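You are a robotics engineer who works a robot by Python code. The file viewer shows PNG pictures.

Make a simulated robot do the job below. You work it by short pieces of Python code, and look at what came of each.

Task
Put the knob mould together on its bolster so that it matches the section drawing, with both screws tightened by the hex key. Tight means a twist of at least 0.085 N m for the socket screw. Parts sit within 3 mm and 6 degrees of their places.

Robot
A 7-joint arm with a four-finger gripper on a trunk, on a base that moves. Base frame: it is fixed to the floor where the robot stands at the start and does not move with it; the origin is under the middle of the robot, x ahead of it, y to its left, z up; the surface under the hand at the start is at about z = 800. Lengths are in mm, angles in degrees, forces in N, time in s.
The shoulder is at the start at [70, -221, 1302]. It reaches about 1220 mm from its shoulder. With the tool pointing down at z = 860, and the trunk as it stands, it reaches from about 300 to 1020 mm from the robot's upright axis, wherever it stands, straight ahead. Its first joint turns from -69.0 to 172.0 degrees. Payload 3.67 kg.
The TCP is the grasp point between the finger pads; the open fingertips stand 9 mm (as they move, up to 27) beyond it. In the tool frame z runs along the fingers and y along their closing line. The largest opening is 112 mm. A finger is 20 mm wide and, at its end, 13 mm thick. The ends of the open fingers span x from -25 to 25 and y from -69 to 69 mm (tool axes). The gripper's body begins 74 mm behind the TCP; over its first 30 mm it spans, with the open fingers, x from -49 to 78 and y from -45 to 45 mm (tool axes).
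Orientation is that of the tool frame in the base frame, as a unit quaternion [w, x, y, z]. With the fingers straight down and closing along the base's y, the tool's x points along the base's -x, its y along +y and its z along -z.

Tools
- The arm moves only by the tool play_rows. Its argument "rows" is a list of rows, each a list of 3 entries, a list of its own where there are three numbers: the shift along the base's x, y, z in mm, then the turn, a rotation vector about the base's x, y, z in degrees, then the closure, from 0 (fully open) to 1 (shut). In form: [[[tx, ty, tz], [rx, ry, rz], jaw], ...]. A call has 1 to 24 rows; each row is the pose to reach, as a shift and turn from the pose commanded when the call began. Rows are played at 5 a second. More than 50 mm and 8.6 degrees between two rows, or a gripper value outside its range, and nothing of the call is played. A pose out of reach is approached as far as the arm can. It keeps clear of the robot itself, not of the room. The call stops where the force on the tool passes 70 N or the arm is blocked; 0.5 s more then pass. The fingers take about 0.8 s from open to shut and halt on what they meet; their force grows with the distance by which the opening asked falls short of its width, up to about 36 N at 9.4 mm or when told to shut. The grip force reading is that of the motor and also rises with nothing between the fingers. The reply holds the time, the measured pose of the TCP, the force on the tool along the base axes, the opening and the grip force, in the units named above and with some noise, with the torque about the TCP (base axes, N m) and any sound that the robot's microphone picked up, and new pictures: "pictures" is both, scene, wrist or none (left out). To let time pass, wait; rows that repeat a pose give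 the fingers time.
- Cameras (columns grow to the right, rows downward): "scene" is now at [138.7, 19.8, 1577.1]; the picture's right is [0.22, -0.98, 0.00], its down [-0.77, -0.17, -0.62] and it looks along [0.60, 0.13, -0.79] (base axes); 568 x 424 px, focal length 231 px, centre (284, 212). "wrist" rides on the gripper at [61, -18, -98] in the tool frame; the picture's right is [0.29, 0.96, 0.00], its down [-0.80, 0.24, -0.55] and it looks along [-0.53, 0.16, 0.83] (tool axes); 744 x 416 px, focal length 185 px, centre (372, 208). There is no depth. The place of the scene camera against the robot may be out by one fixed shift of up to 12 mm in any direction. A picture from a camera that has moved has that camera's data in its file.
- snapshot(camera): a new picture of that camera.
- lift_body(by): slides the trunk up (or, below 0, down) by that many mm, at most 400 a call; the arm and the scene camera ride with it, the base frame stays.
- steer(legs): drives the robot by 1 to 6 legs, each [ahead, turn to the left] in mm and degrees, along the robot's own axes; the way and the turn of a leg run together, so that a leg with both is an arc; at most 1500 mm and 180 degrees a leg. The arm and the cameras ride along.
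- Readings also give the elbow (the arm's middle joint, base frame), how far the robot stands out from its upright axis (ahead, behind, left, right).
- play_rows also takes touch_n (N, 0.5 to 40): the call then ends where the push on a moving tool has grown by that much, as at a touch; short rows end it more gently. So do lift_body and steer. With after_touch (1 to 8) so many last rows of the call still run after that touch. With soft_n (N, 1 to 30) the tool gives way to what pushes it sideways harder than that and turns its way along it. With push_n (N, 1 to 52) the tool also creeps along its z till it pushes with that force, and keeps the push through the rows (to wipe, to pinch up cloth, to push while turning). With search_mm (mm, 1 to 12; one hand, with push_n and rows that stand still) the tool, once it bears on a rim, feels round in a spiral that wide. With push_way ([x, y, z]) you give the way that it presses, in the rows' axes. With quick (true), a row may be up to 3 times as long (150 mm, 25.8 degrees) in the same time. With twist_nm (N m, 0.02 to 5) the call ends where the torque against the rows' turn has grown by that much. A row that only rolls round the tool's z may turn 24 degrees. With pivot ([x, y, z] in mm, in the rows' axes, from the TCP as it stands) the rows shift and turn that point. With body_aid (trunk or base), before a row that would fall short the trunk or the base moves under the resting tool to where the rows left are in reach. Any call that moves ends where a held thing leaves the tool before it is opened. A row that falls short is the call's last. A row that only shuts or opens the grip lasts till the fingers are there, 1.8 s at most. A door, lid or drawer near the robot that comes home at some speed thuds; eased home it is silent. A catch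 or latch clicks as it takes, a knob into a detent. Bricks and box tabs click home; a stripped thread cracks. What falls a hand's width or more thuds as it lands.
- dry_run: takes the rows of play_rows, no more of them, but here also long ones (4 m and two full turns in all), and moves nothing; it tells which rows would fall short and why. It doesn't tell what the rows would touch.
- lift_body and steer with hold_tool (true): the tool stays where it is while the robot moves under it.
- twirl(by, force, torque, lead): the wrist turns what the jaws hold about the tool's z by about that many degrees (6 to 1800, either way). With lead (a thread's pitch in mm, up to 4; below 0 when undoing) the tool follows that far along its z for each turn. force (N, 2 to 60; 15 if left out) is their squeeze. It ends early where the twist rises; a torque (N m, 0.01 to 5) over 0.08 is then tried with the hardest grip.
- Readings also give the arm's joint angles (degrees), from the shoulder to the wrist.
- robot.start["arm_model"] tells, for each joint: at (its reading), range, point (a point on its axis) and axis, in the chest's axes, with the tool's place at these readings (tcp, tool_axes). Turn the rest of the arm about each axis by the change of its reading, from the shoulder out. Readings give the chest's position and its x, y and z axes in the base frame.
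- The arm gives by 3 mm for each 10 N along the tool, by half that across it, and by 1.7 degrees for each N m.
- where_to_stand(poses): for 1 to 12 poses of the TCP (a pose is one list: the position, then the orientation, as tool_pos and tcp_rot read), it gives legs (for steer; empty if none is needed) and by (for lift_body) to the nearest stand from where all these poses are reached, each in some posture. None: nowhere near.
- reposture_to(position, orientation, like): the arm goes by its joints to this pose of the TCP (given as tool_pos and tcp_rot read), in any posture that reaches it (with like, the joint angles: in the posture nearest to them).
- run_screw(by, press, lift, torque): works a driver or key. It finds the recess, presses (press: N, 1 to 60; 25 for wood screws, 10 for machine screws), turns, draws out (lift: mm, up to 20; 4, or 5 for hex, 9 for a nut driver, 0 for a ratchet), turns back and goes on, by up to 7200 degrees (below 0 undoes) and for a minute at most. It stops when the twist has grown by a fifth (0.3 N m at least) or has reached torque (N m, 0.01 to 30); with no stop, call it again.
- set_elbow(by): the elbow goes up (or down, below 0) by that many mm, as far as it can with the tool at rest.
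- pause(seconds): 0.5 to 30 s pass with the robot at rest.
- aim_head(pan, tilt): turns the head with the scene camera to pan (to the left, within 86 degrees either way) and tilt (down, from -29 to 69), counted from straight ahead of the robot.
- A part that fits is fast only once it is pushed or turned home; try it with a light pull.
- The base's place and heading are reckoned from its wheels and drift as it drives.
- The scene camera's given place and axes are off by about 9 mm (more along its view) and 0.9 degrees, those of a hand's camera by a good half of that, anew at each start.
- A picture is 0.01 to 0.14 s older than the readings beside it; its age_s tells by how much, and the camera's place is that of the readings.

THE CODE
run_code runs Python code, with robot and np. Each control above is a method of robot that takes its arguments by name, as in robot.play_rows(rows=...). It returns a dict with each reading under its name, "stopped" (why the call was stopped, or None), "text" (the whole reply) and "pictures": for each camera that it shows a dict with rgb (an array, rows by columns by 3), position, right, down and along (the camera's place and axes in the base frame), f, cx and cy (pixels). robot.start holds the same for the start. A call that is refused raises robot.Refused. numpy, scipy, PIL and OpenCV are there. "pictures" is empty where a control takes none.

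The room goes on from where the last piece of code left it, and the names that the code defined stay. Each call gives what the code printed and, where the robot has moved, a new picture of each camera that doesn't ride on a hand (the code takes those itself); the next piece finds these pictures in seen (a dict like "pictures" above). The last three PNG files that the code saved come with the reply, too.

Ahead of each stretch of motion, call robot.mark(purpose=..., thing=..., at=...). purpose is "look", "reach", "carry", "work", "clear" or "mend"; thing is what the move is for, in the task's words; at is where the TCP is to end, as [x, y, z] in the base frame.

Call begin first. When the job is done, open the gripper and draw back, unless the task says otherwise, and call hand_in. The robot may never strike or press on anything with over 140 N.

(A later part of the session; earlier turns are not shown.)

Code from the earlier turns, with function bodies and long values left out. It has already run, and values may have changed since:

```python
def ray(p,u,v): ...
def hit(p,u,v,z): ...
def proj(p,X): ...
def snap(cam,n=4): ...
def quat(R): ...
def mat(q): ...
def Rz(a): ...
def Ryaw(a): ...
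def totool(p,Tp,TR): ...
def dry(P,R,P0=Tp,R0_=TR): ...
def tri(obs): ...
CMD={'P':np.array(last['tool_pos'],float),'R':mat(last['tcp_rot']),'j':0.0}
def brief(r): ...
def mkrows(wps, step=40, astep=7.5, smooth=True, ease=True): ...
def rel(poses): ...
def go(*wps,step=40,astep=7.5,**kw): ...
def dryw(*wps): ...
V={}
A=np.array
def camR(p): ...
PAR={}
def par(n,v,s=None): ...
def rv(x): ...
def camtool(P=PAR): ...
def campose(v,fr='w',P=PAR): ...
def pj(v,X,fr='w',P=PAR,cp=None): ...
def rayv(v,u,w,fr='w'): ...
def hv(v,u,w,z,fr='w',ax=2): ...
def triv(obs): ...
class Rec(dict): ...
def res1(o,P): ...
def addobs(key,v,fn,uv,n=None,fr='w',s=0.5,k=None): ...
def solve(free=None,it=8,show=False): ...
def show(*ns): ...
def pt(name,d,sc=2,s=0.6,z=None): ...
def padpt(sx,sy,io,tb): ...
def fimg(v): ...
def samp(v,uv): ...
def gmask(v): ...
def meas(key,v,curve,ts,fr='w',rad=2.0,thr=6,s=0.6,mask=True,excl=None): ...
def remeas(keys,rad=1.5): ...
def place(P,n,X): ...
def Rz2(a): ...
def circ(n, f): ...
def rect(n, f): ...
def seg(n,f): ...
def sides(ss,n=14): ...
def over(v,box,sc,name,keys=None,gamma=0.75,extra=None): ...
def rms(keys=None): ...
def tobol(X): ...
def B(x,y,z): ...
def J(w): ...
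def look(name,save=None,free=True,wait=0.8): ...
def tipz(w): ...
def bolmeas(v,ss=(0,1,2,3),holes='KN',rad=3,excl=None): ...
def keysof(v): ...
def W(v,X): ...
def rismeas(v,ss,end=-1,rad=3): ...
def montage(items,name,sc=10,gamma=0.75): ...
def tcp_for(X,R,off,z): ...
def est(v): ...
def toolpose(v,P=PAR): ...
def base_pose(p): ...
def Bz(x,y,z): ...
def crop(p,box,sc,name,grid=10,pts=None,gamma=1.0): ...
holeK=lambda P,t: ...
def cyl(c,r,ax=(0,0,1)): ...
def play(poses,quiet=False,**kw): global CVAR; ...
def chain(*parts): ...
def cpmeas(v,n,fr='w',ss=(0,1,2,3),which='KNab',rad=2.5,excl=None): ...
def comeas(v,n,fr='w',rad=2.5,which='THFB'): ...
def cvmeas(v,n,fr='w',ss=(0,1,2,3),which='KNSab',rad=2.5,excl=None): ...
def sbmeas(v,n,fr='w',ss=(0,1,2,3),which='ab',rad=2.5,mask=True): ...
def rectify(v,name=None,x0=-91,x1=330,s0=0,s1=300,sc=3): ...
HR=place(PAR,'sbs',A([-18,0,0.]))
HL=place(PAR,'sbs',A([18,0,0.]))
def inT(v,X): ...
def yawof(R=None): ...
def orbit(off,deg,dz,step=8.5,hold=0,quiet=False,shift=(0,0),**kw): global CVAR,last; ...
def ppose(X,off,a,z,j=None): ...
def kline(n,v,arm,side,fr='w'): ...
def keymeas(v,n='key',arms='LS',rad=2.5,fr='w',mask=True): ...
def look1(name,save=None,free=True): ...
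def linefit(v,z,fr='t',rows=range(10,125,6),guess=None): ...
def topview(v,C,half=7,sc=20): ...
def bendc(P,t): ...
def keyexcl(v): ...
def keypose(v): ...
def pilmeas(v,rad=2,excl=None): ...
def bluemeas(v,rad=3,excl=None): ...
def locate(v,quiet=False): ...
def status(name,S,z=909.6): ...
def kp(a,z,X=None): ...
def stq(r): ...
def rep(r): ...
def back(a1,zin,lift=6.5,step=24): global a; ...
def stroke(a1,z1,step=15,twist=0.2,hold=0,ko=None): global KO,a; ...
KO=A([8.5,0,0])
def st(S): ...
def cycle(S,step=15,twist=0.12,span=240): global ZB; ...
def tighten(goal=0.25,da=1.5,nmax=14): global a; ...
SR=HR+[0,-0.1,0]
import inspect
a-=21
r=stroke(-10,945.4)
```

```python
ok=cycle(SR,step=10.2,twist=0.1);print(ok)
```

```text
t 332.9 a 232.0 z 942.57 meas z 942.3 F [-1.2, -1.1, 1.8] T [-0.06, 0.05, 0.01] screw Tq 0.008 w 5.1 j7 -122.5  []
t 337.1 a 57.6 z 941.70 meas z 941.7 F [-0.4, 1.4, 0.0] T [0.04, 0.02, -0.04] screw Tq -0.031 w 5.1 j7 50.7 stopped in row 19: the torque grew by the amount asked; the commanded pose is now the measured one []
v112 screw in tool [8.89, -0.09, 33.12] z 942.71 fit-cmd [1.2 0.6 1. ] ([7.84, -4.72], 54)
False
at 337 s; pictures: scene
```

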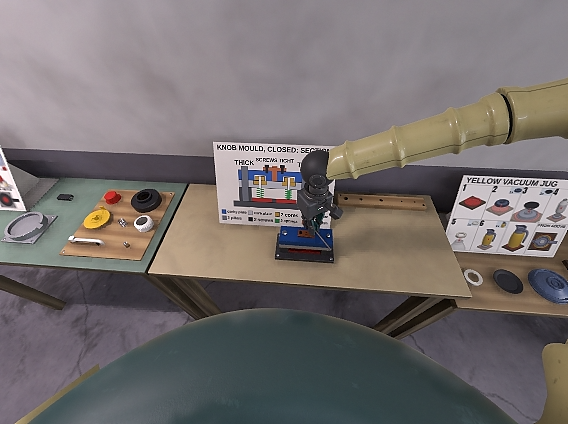

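```python
CMD['P']=CMD['P']+A([1.2,0.6,1.0])-A([-0.3,0,0.4])
r=play([kp(a-1.5,941.7)],quiet=True);a=yawof();rep(r)
r=tighten(nmax=18)
r=robot.pause(seconds=0.5);print(r['text'][:600])
st(SR)
```

```text
t 337.6 a 56.1 z 941.70 meas z 941.7 F [0.1, 2.1, 2.7] T [0.0, 0.04, -0.02] screw Tq -0.011 w 5.1 j7 52.1  []
t 338.1 a 54.6 z 941.70 meas z 941.7 F [-0.9, 0.0, 2.9] T [-0.01, 0.03, 0.02] screw Tq 0.026 w 5.1 j7 53.5  []
t 338.5 a 53.1 z 941.70 meas z 941.8 F [0.5, 0.2, 3.5] T [-0.02, 0.03, 0.01] screw Tq 0.008 w 5.1 j7 54.9  []
t 338.9 a 51.6 z 941.70 meas z 941.8 F [0.3, 0.8, 1.1] T [0.0, 0.04, 0.19] screw Tq 0.192 w 5.1 j7 56.0  []
t 339.3 a 50.1 z 941.70 meas z 941.7 F [0.5, 0.0, 0.8] T [0.04, 0.04, 0.19] screw Tq 0.187 w 5.1 j7 57.1  []
t 339.8 a 48.6 z 941.70 meas z 941.8 F [0.5, 0.9, 3.9] T [0.01, 0.11, 0.18] screw Tq 0.182 w 5.1 j7 59.0  []
t 340.4 a 47.1 z 941.70 meas z 942.2 F [-0.5, 0.1, 3.1] T [-0.04, 0.16, 0.16] screw Tq 0.164 w 5.1 j7 60.3  []
t 341.0 a 45.6 z 941.70 meas z 942.2 F [-1.0, 1.8, 2.2] T [0.0, 0.11, 0.22] screw Tq 0.237 w 5.1 j7 61.9  []
t 341.4 a 44.1 z 941.70 meas z 942.2 F [-0.5, 1.2, 2.3] T [-0.02, 0.06, 0.24] screw Tq 0.25 w 5.1 j7 62.9  []
time: 341.9
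tool_pos: [635.3, 188.4, 942.2]
tcp_rot: [-0.002, -0.379, 0.925, 0.001]
wrist_force: [-0.1, 1.4, 0.4]
mean force: [0.21, 0.33, 0.7]
torque: [0.1, 0.17, 0.22]
grip_width: 5.1
grasp_force: 34.2
joint angles: [108.8, 23.5, 60.3, 121.6, -85.6, -62.6, 63.2]
elbow: [733.2, -230.3, 1382.8]
trunk travel left (down, up): [-690.0, 150.0]
robot x, y, heading: [104.3, 13.3, 15.4]
stands out: [631.0, 280.0, 300.0, 488.0]
chest position: [108.2, 13.7, 1240.3]
chest axes: [[0.9646, 0.2639, -0.0002], [-0.2639, 0.9646, 0.0003], [0.0003, -0.0003, 1.0]]
head pan, tilt: [12.5, 51.9]
v113 screw in tool [8.95, -0.12, 32.56] z 942.13 fit-cmd [-0.   0.5  0.4] ([10.17, -4.97], 19)
at 342 s; pictures: scene
```

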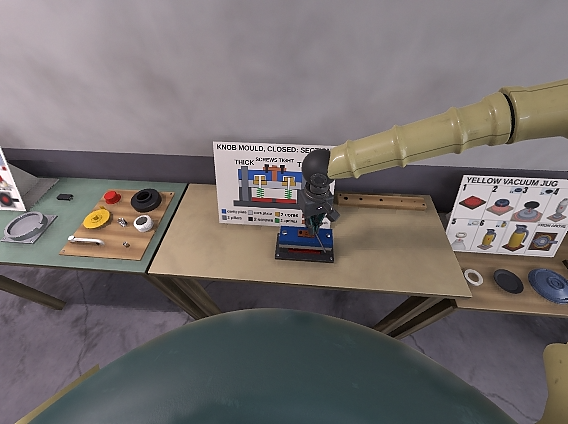

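```python
from scipy.spatial.transform import Rotation as Rot
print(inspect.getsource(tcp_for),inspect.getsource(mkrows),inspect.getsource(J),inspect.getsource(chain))
def Rk(a,pitch,roll):
    R=Ryaw(a);xh=R[:,0].copy();yh=R[:,1].copy()
    ax=np.cross(xh,[0,0,-1.0]);R=Rot.from_rotvec(np.radians(pitch)*ax).as_matrix()@R   # tool x dips
    ax2=np.cross([0,0,1.0],-yh);return Rot.from_rotvec(np.radians(roll)*ax2).as_matrix()@R # body leans to tool -y
TIPC=A([11.4,0,41.2]);ENDC=A([99.5,0,11.2])
RP=Rk(134.6,18.0,10)
TP=A([515.3,492.7,799.3])+A([1.3,-2.6,0])+A([-4.5,-2,0])
PP=TP-RP@TIPC
print(RP,PP,'end',PP+RP@ENDC,'fingertip',PP+RP@A([25,-16,27.5]),tobol(PP))
print(dryw((CMD['P']+A([0,0,45]),Ryaw(52),1),(Bz(70,10,995),Ryaw(80),1),(Bz(220,0,975),Rk(120,10,5),1),(PP+A([0,0,25]),RP,1),(PP-A([0,0,4]),RP,1),(A([TP[0],TP[1],830]),Ryaw(134.6),1),(A([TP[0],TP[1],960]),Ryaw(134.6),1)))
```

```text
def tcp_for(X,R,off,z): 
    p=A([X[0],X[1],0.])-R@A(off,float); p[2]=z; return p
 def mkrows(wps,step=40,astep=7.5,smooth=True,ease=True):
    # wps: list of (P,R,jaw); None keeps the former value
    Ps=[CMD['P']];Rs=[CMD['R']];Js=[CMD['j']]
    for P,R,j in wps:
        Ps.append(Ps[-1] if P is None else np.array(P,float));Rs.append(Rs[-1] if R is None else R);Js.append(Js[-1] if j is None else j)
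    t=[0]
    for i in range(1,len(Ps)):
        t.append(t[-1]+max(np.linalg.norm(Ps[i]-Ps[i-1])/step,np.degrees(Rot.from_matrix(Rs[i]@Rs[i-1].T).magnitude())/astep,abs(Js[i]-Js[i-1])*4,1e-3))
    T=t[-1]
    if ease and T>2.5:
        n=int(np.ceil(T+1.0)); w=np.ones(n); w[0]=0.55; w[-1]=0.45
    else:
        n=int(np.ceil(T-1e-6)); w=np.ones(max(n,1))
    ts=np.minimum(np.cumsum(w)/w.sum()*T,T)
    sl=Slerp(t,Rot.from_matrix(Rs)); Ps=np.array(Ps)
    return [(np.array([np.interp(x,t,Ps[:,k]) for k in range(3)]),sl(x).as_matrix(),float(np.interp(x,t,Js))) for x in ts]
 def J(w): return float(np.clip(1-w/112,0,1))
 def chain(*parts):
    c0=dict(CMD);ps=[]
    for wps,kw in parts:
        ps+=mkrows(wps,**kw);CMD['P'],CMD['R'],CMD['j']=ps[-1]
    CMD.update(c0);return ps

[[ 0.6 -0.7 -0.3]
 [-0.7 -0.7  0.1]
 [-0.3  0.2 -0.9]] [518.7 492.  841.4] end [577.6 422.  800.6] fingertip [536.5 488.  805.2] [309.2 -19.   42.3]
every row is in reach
at 342 s; pictures: scene
```

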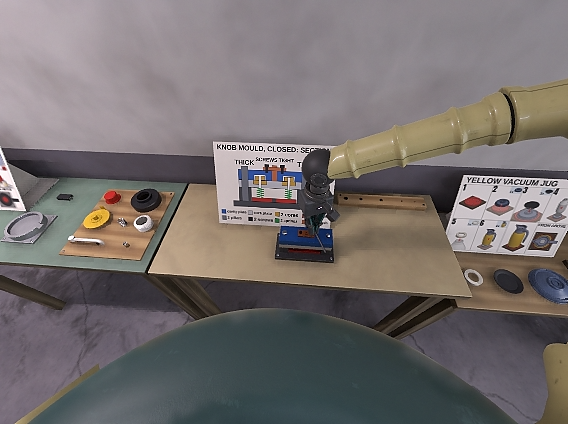

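```python
robot.mark(purpose='carry',thing='hex key',at=PP.tolist())
AXL=CMD['P']+CMD['R']@KO;z0=CMD['P'][2]
r=play([kp(a+4,z0,AXL),kp(a+4.5,z0+3,AXL),kp(a+4.5,z0+10,AXL)],quiet=True);a=yawof();rep(r)
if abs(r['wrist_force'][2])<3 and not r['stopped']:
    r=go((CMD['P']+A([-3,8,25]),Ryaw(56),1),(Bz(62,8,992),Ryaw(80),1))
    look('v114','w.png');locate('v114',True);print(keypose('v114'))
```

```text
t 343.0 a 48.6 z 951.70 meas z 951.4 F [-0.3, 0.1, 0.3] T [0.03, 0.0, 0.04] screw Tq 0.042 w 5.1 j7 59.3  []
t 344.6 pos [590.5, 254.4, 990.2] cmd [590.6 254.2 991.1] rerr [-0.07, 0.09, 0.02] F [0.6, -0.1, 0.0] T [-0.01, 0.02, -0.01] w 5.1 gf 34.2 q [109.8, 16.6, 67.2, 120.0, -80.8, -66.6, 32.9] stop None
   > joints allow a turn about the tool's z of: [180.0, -200.0]
([7.38, -4.83], 55)
at 345 s; pictures: scene, w.png
```

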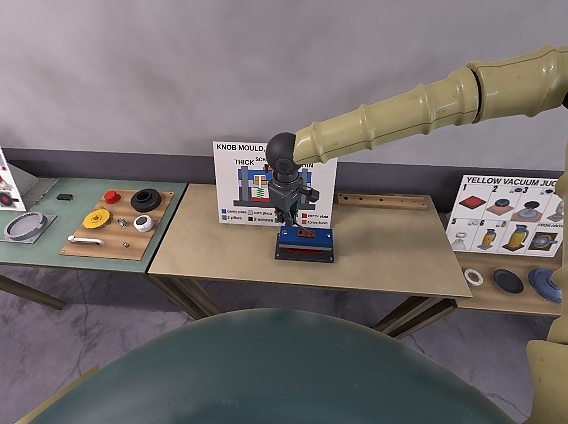

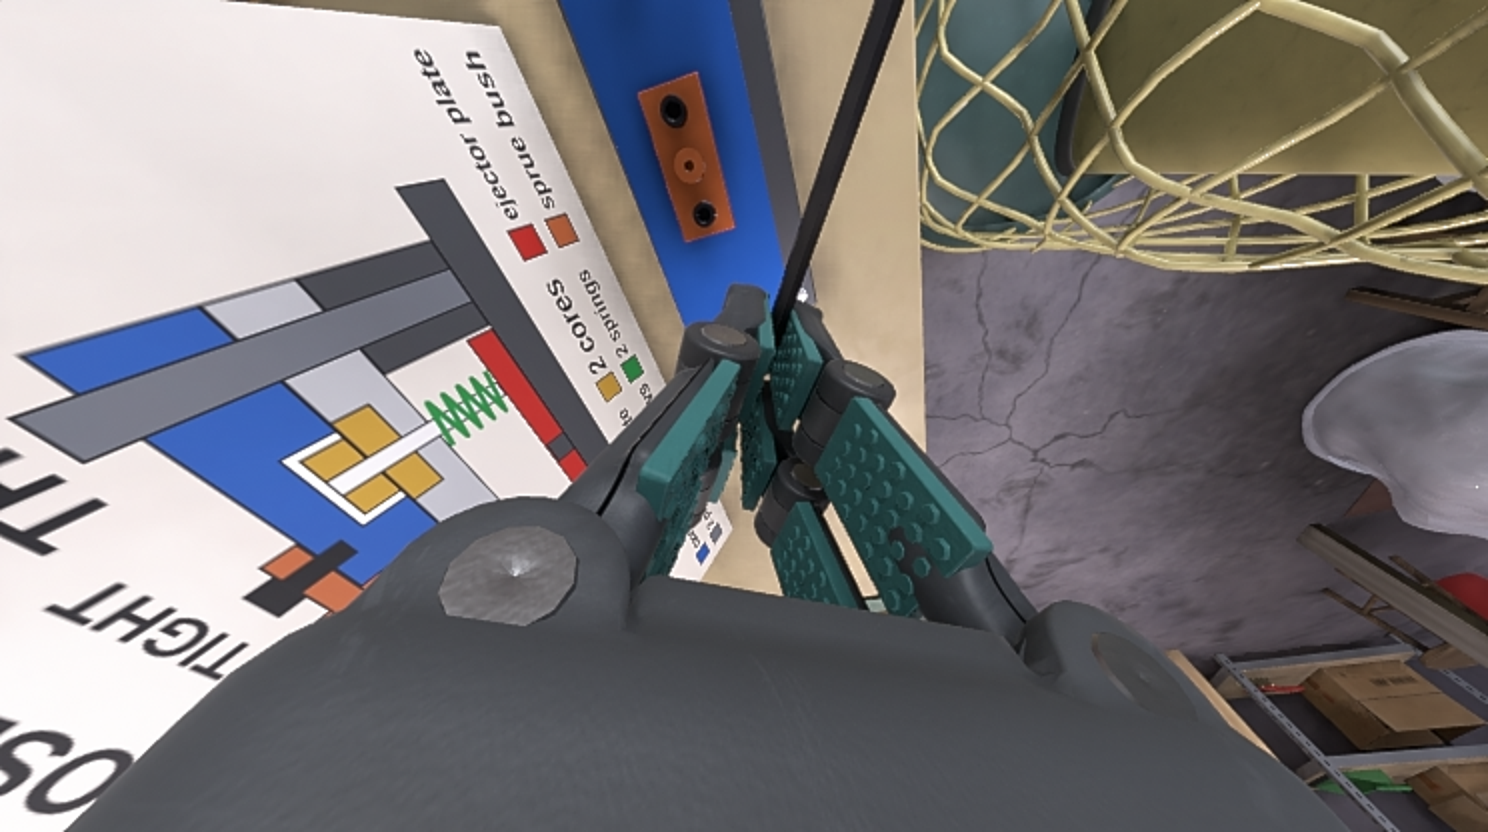

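```python
th=np.linspace(0,2*np.pi,16,endpoint=False)
pts=[]
for S in (HL,HR):
    pts+=list(pj('v114',np.c_[S[0]+5*np.cos(th),S[1]+5*np.sin(th),np.full(16,904.4)]))
montage([('v114',(315,30,375,125)),('v114',(315,30,375,125),pts)],'m.png',sc=10,gamma=0.55)
```

```text
at 345 s; pictures: m.png
```

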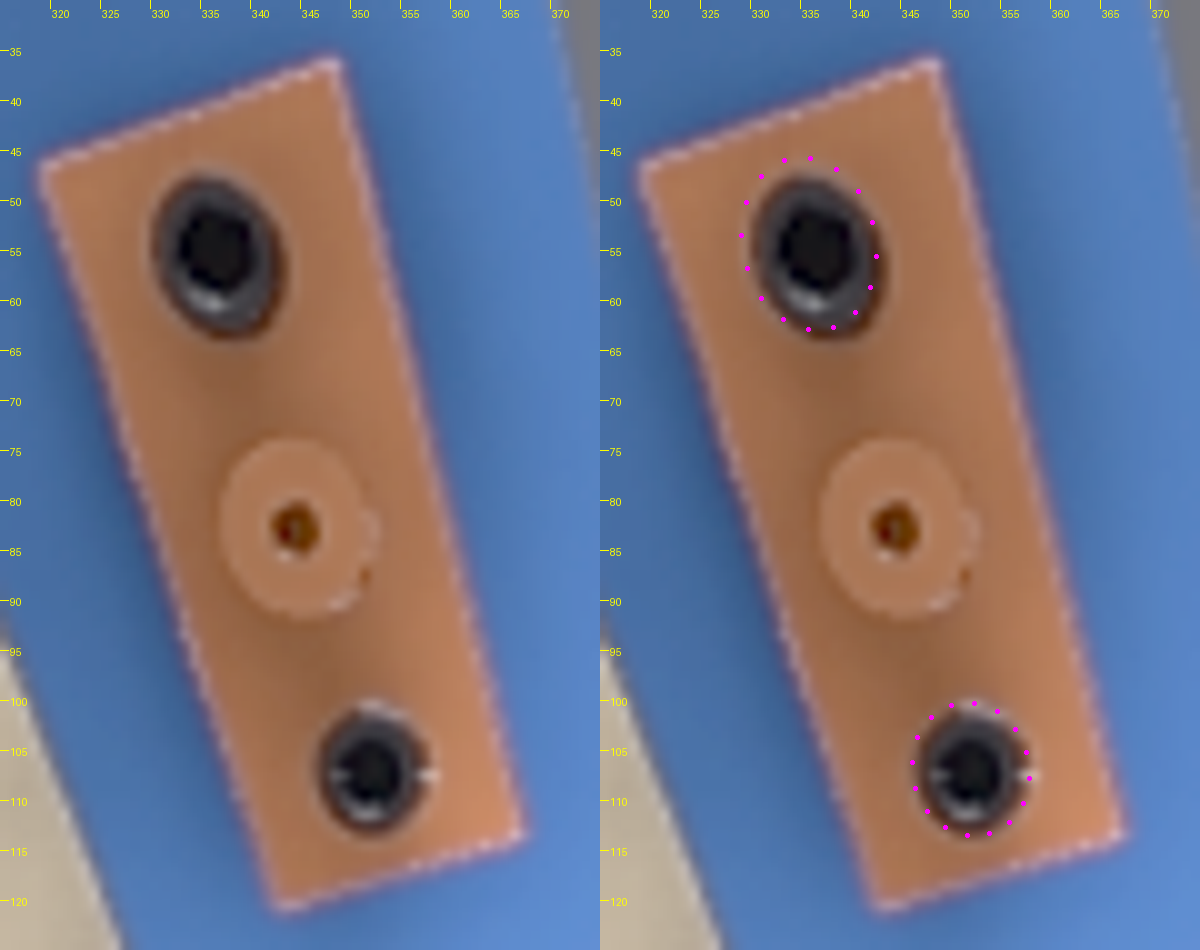

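```python
r=go((Bz(200,2,985),Rk(112,7,3),1),(Bz(285,-12,925),Rk(128,15,8),1),(PP+A([0,0,30]),RP,1),(PP+A([0,0,6]),RP,1))
if not r['stopped']:
    r=play([(PP+A([0,0,d]),RP,1.0) for d in (4,2,0.5,-1,-2.5)],touch_n=2.0)
look('v115','w.png',free=False)
```

```text
t 347.1 pos [517.5, 492.1, 847.6] cmd [518.3 492.  847.4] rerr [0.28, -0.11, 0.21] F [0.3, -0.7, 0.1] T [0.04, 0.06, 0.03] w 5.1 gf 34.4 q [85.5, -4.0, 73.3, 89.0, -76.1, -62.1, -30.6] stop None
   > joints allow a turn about the tool's z of: [230.0, -140.0]
t 348.8 pos [520.6, 491.4, 840.1] cmd [518.7 492.  840.1] rerr [0.13, -0.32, -0.09] F [0.1, 0.8, 0.4] T [0.0, 0.04, -0.02] w 5.1 gf 34.1 q [85.3, -4.0, 72.8, 88.7, -76.2, -61.8, -30.9] stop stopped in row 5: the force on the tool changed by as much as was asked; the commanded pose now lies on the row's line, as far along as the tool got
   > joints allow a turn about the tool's z of: [230.0, -140.0]
   > stopped in row 5: the force on the tool changed by as much as was asked; the commanded pose now lies on the row's line, as far along as the tool got
at 349 s; pictures: scene, w.png
```

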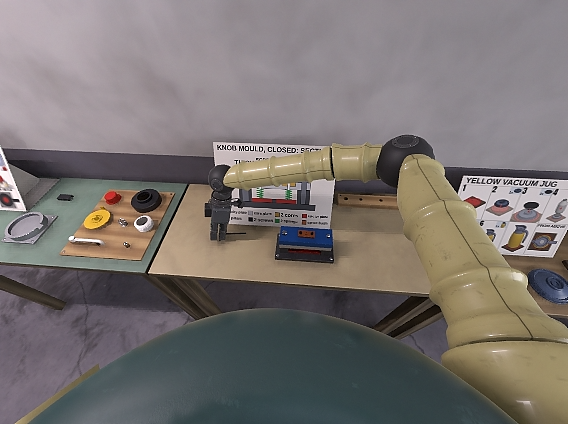

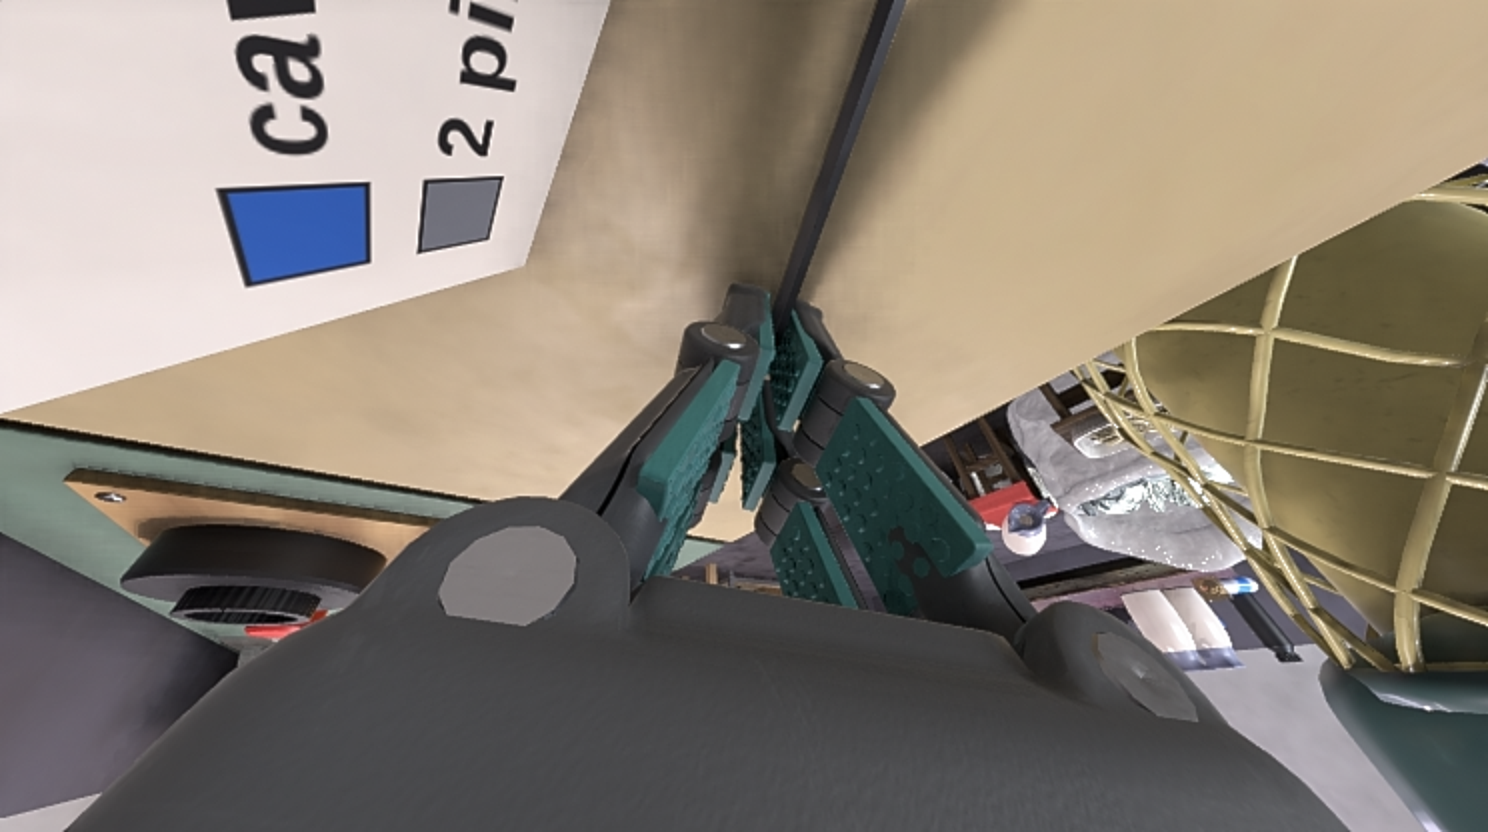

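```python
ref=CMD['P']+CMD['R']@A([12,0,27.5]);zt=(CMD['P']+CMD['R']@TIPC)[2];print(ref,zt)
ps=[]
for w,pi_,ro in [(12,18,10),(18,18,10),(25,17,9),(32,15,7),(39,13,5),(46,11,3.5),(53,9,2),(60,7,1),(67,5,0),(74,3,0),(81,2,0)]:
    R=Rk(134.6,pi_,ro);fz=27.5-(w/112)**2*12
    P=ref-R@A([12,0,27.5])
    low=min((R@A([sx*25,sy*(w/2+13),fz]))[2] for sx in(1,-1) for sy in(1,-1))
    P[2]=zt+4.5-low
    ps.append((P,R,J(w)))
print([np.round(p[0],1).tolist() for p in ps])
robot.mark(purpose='clear',thing='hex key',at=ps[-1][0].tolist())
r=play(ps)
look('v116','w.png')
```

```text
[517.1 486.2 810.7] 798.0424827876778
[[518.7, 492.0, 839.1], [518.7, 492.0, 839.4], [518.0, 492.0, 839.2], [516.5, 492.0, 837.9], [515.0, 492.0, 836.3], [513.7, 492.2, 834.5], [512.5, 492.3, 832.3], [511.4, 492.7, 830.2], [510.4, 493.1, 827.8], [509.7, 493.8, 826.1], [509.3, 494.1, 824.6]]
t 351.4 pos [509.8, 494.1, 825.0] cmd [509.3 494.1 824.6] rerr [-0.07, -0.23, -0.14] F [0.1, 0.7, 0.2] T [-0.02, 0.01, 0.01] w 80.7 gf 0.0 q [92.2, -11.9, 65.1, 91.1, -87.6, -63.0, -17.4] stop None
   > joints allow a turn about the tool's z of: [190.0, -150.0]
at 351 s; pictures: scene, w.png
```

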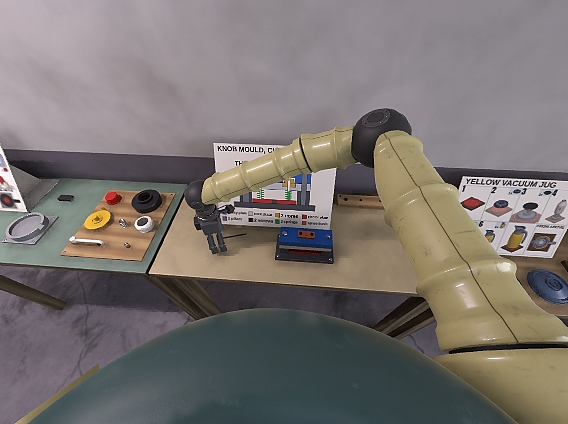

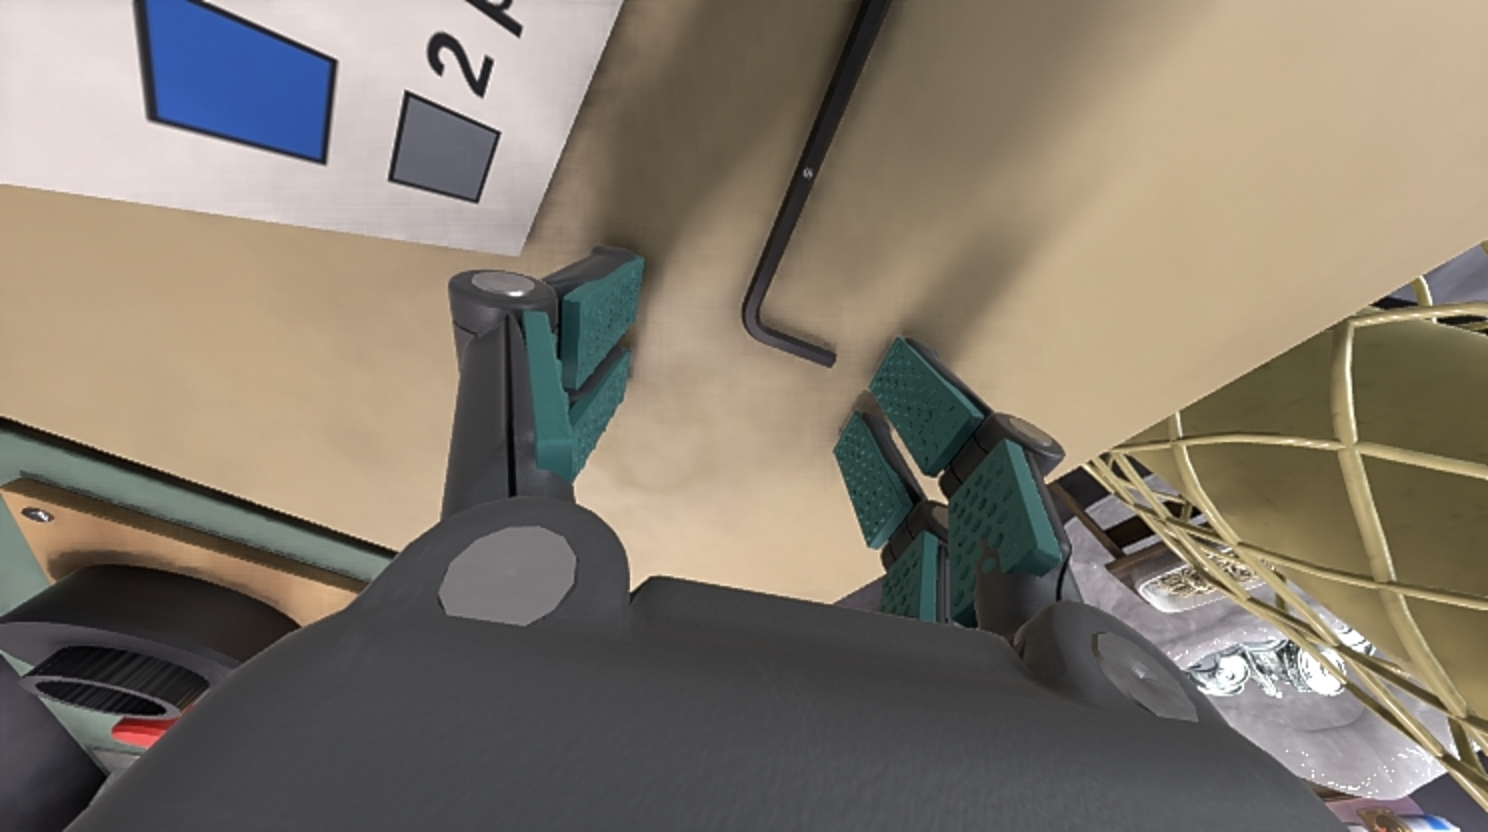

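```python
def bp(v,uv,z):
    c,R=campose(v,'w',PAR);f,k=PAR['fk'];n=(A(uv,float)-[372,208])/f;d=R@A([n[0],n[1],1]);return c+d*(z-c[2])/d[2]
try:
    b_=bp('v116',(372.5,164),801);t_=bp('v116',(417,180),801);e_=bp('v116',(438,1),801)
except Exception as e:
    print('fallback',e);p=V['v116']
    def bp(v,uv,z):
        p=V[v];d=A(p['along'])+A(p['right'])*(uv[0]-p['cx'])/p['f']+A(p['down'])*(uv[1]-p['cy'])/p['f'];c=A(p['position']);return c+d*(z-c[2])/d[2]
    b_=bp('v116',(372.5,164),801);t_=bp('v116',(417,180),801);e_=bp('v116',(438,1),801)
ang=np.degrees(np.arctan2(*(e_-b_)[[1,0]]));print(b_,t_,ang,'bend off',np.linalg.norm(b_[:2]-[545,506.8]),'turn',ang+64.3)
if np.linalg.norm(b_[:2]-[545,506.8])<40 and abs(ang+64.3)<22:
    PE=CMD['P']+A([-50,-25,190])
    robot.mark(purpose='clear',thing='hex key',at=PE.tolist())
    r=go((CMD['P']+A([-4,-2,45]),Ryaw(134.6),J(84)),(PE,Ryaw(134.6),0.0))
    look('v117','w.png')
```

```text
[522.5 490.3 801. ] [498.1 469.  801. ] -49.422858048379865 bend off 27.873233358157623 turn 14.877141951620132
t 353.1 pos [458.2, 466.2, 1014.8] cmd [ 459.   468.4 1014.7] rerr [0.27, -0.24, -0.03] F [0.6, -0.5, 0.1] T [-0.02, -0.01, 0.02] w 111.7 gf 0.0 q [105.5, -8.8, 77.6, 102.4, -78.0, -72.5, -11.5] stop None
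   > joints allow a turn about the tool's z of: [190.0, -160.0]
at 353 s; pictures: scene, w.png
```

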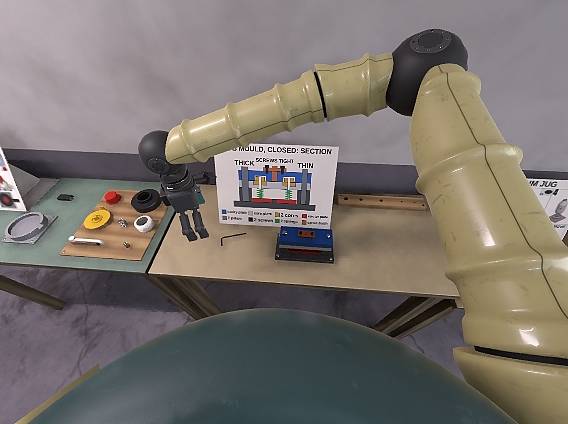

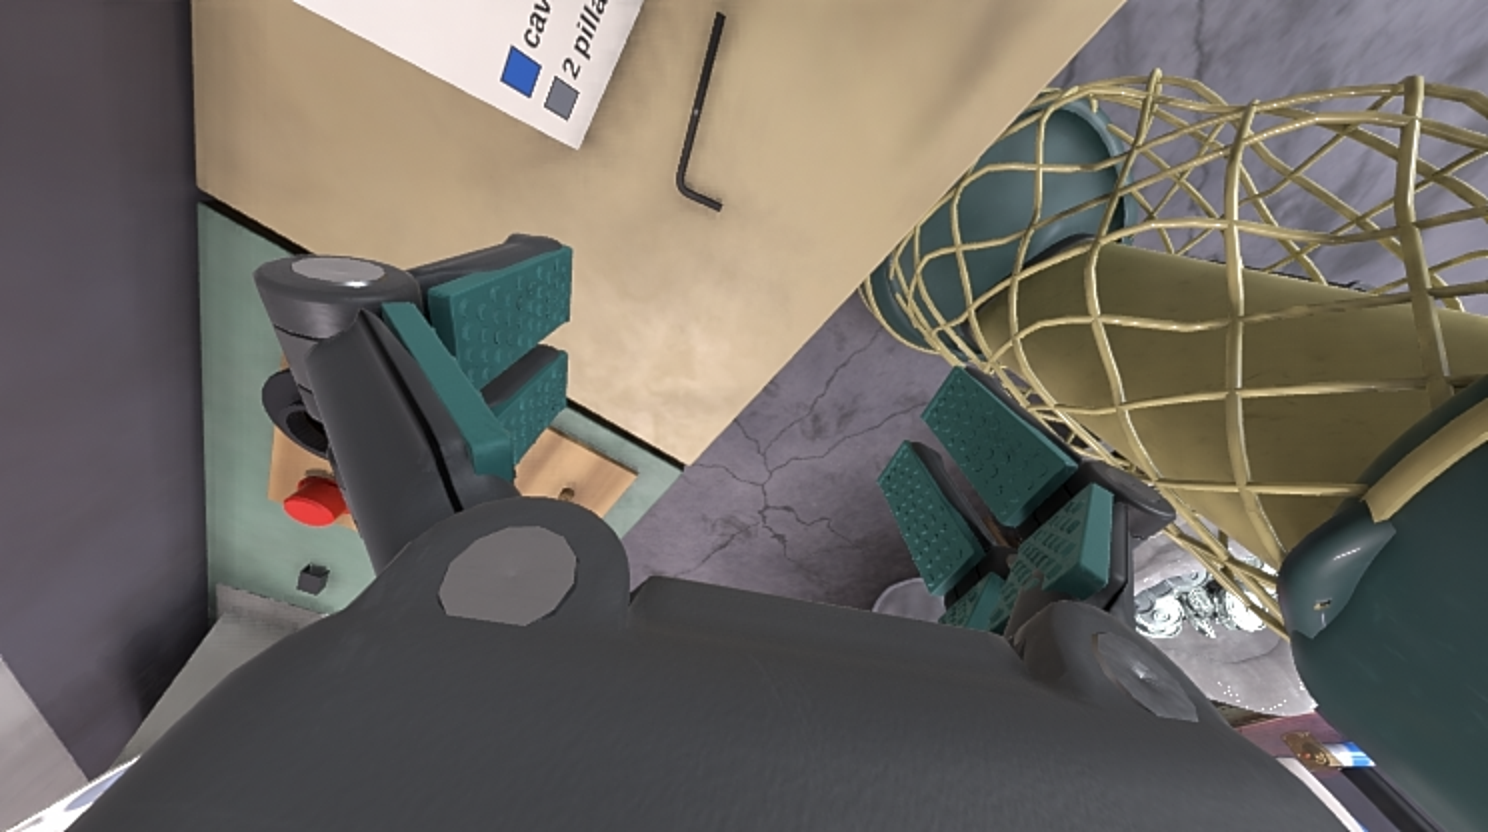

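```python
p=snap('scene',8)
crop(p,(205,135,355,275),8,'s.png',grid=0,gamma=0.8)
print(bp('v117',(338,96),801),bp('v117',(361,104),801),bp('v117',(360.5,7),801))
```

```text
[521.7 492.  801. ] [497.6 468.4 801. ] [582.2 419.3 801. ]
at 353 s; pictures: s.png
```

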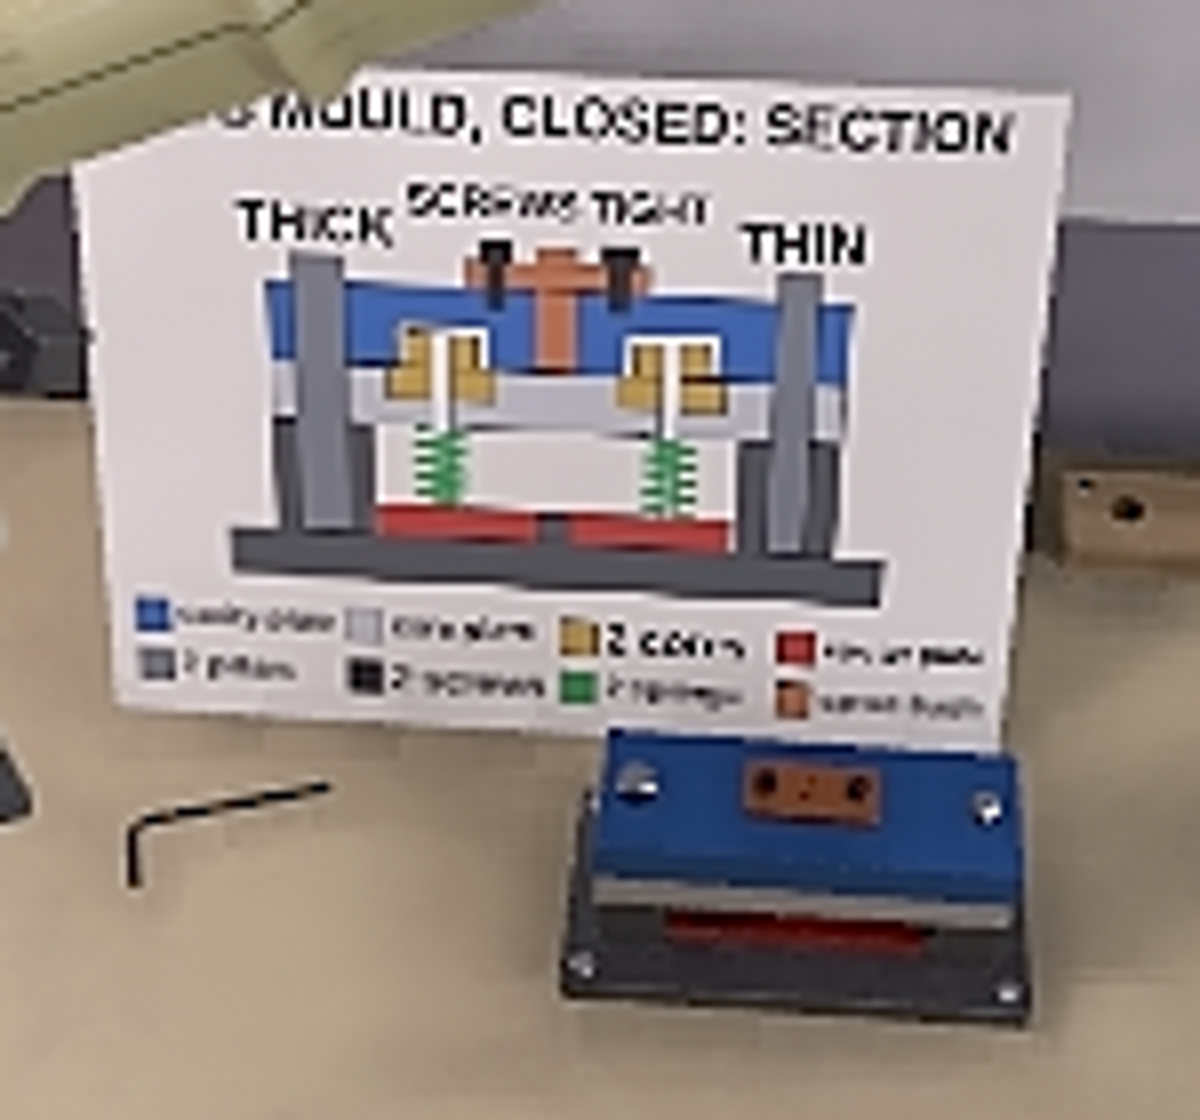

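Request:
hand_in()

```text
Handed in.
```

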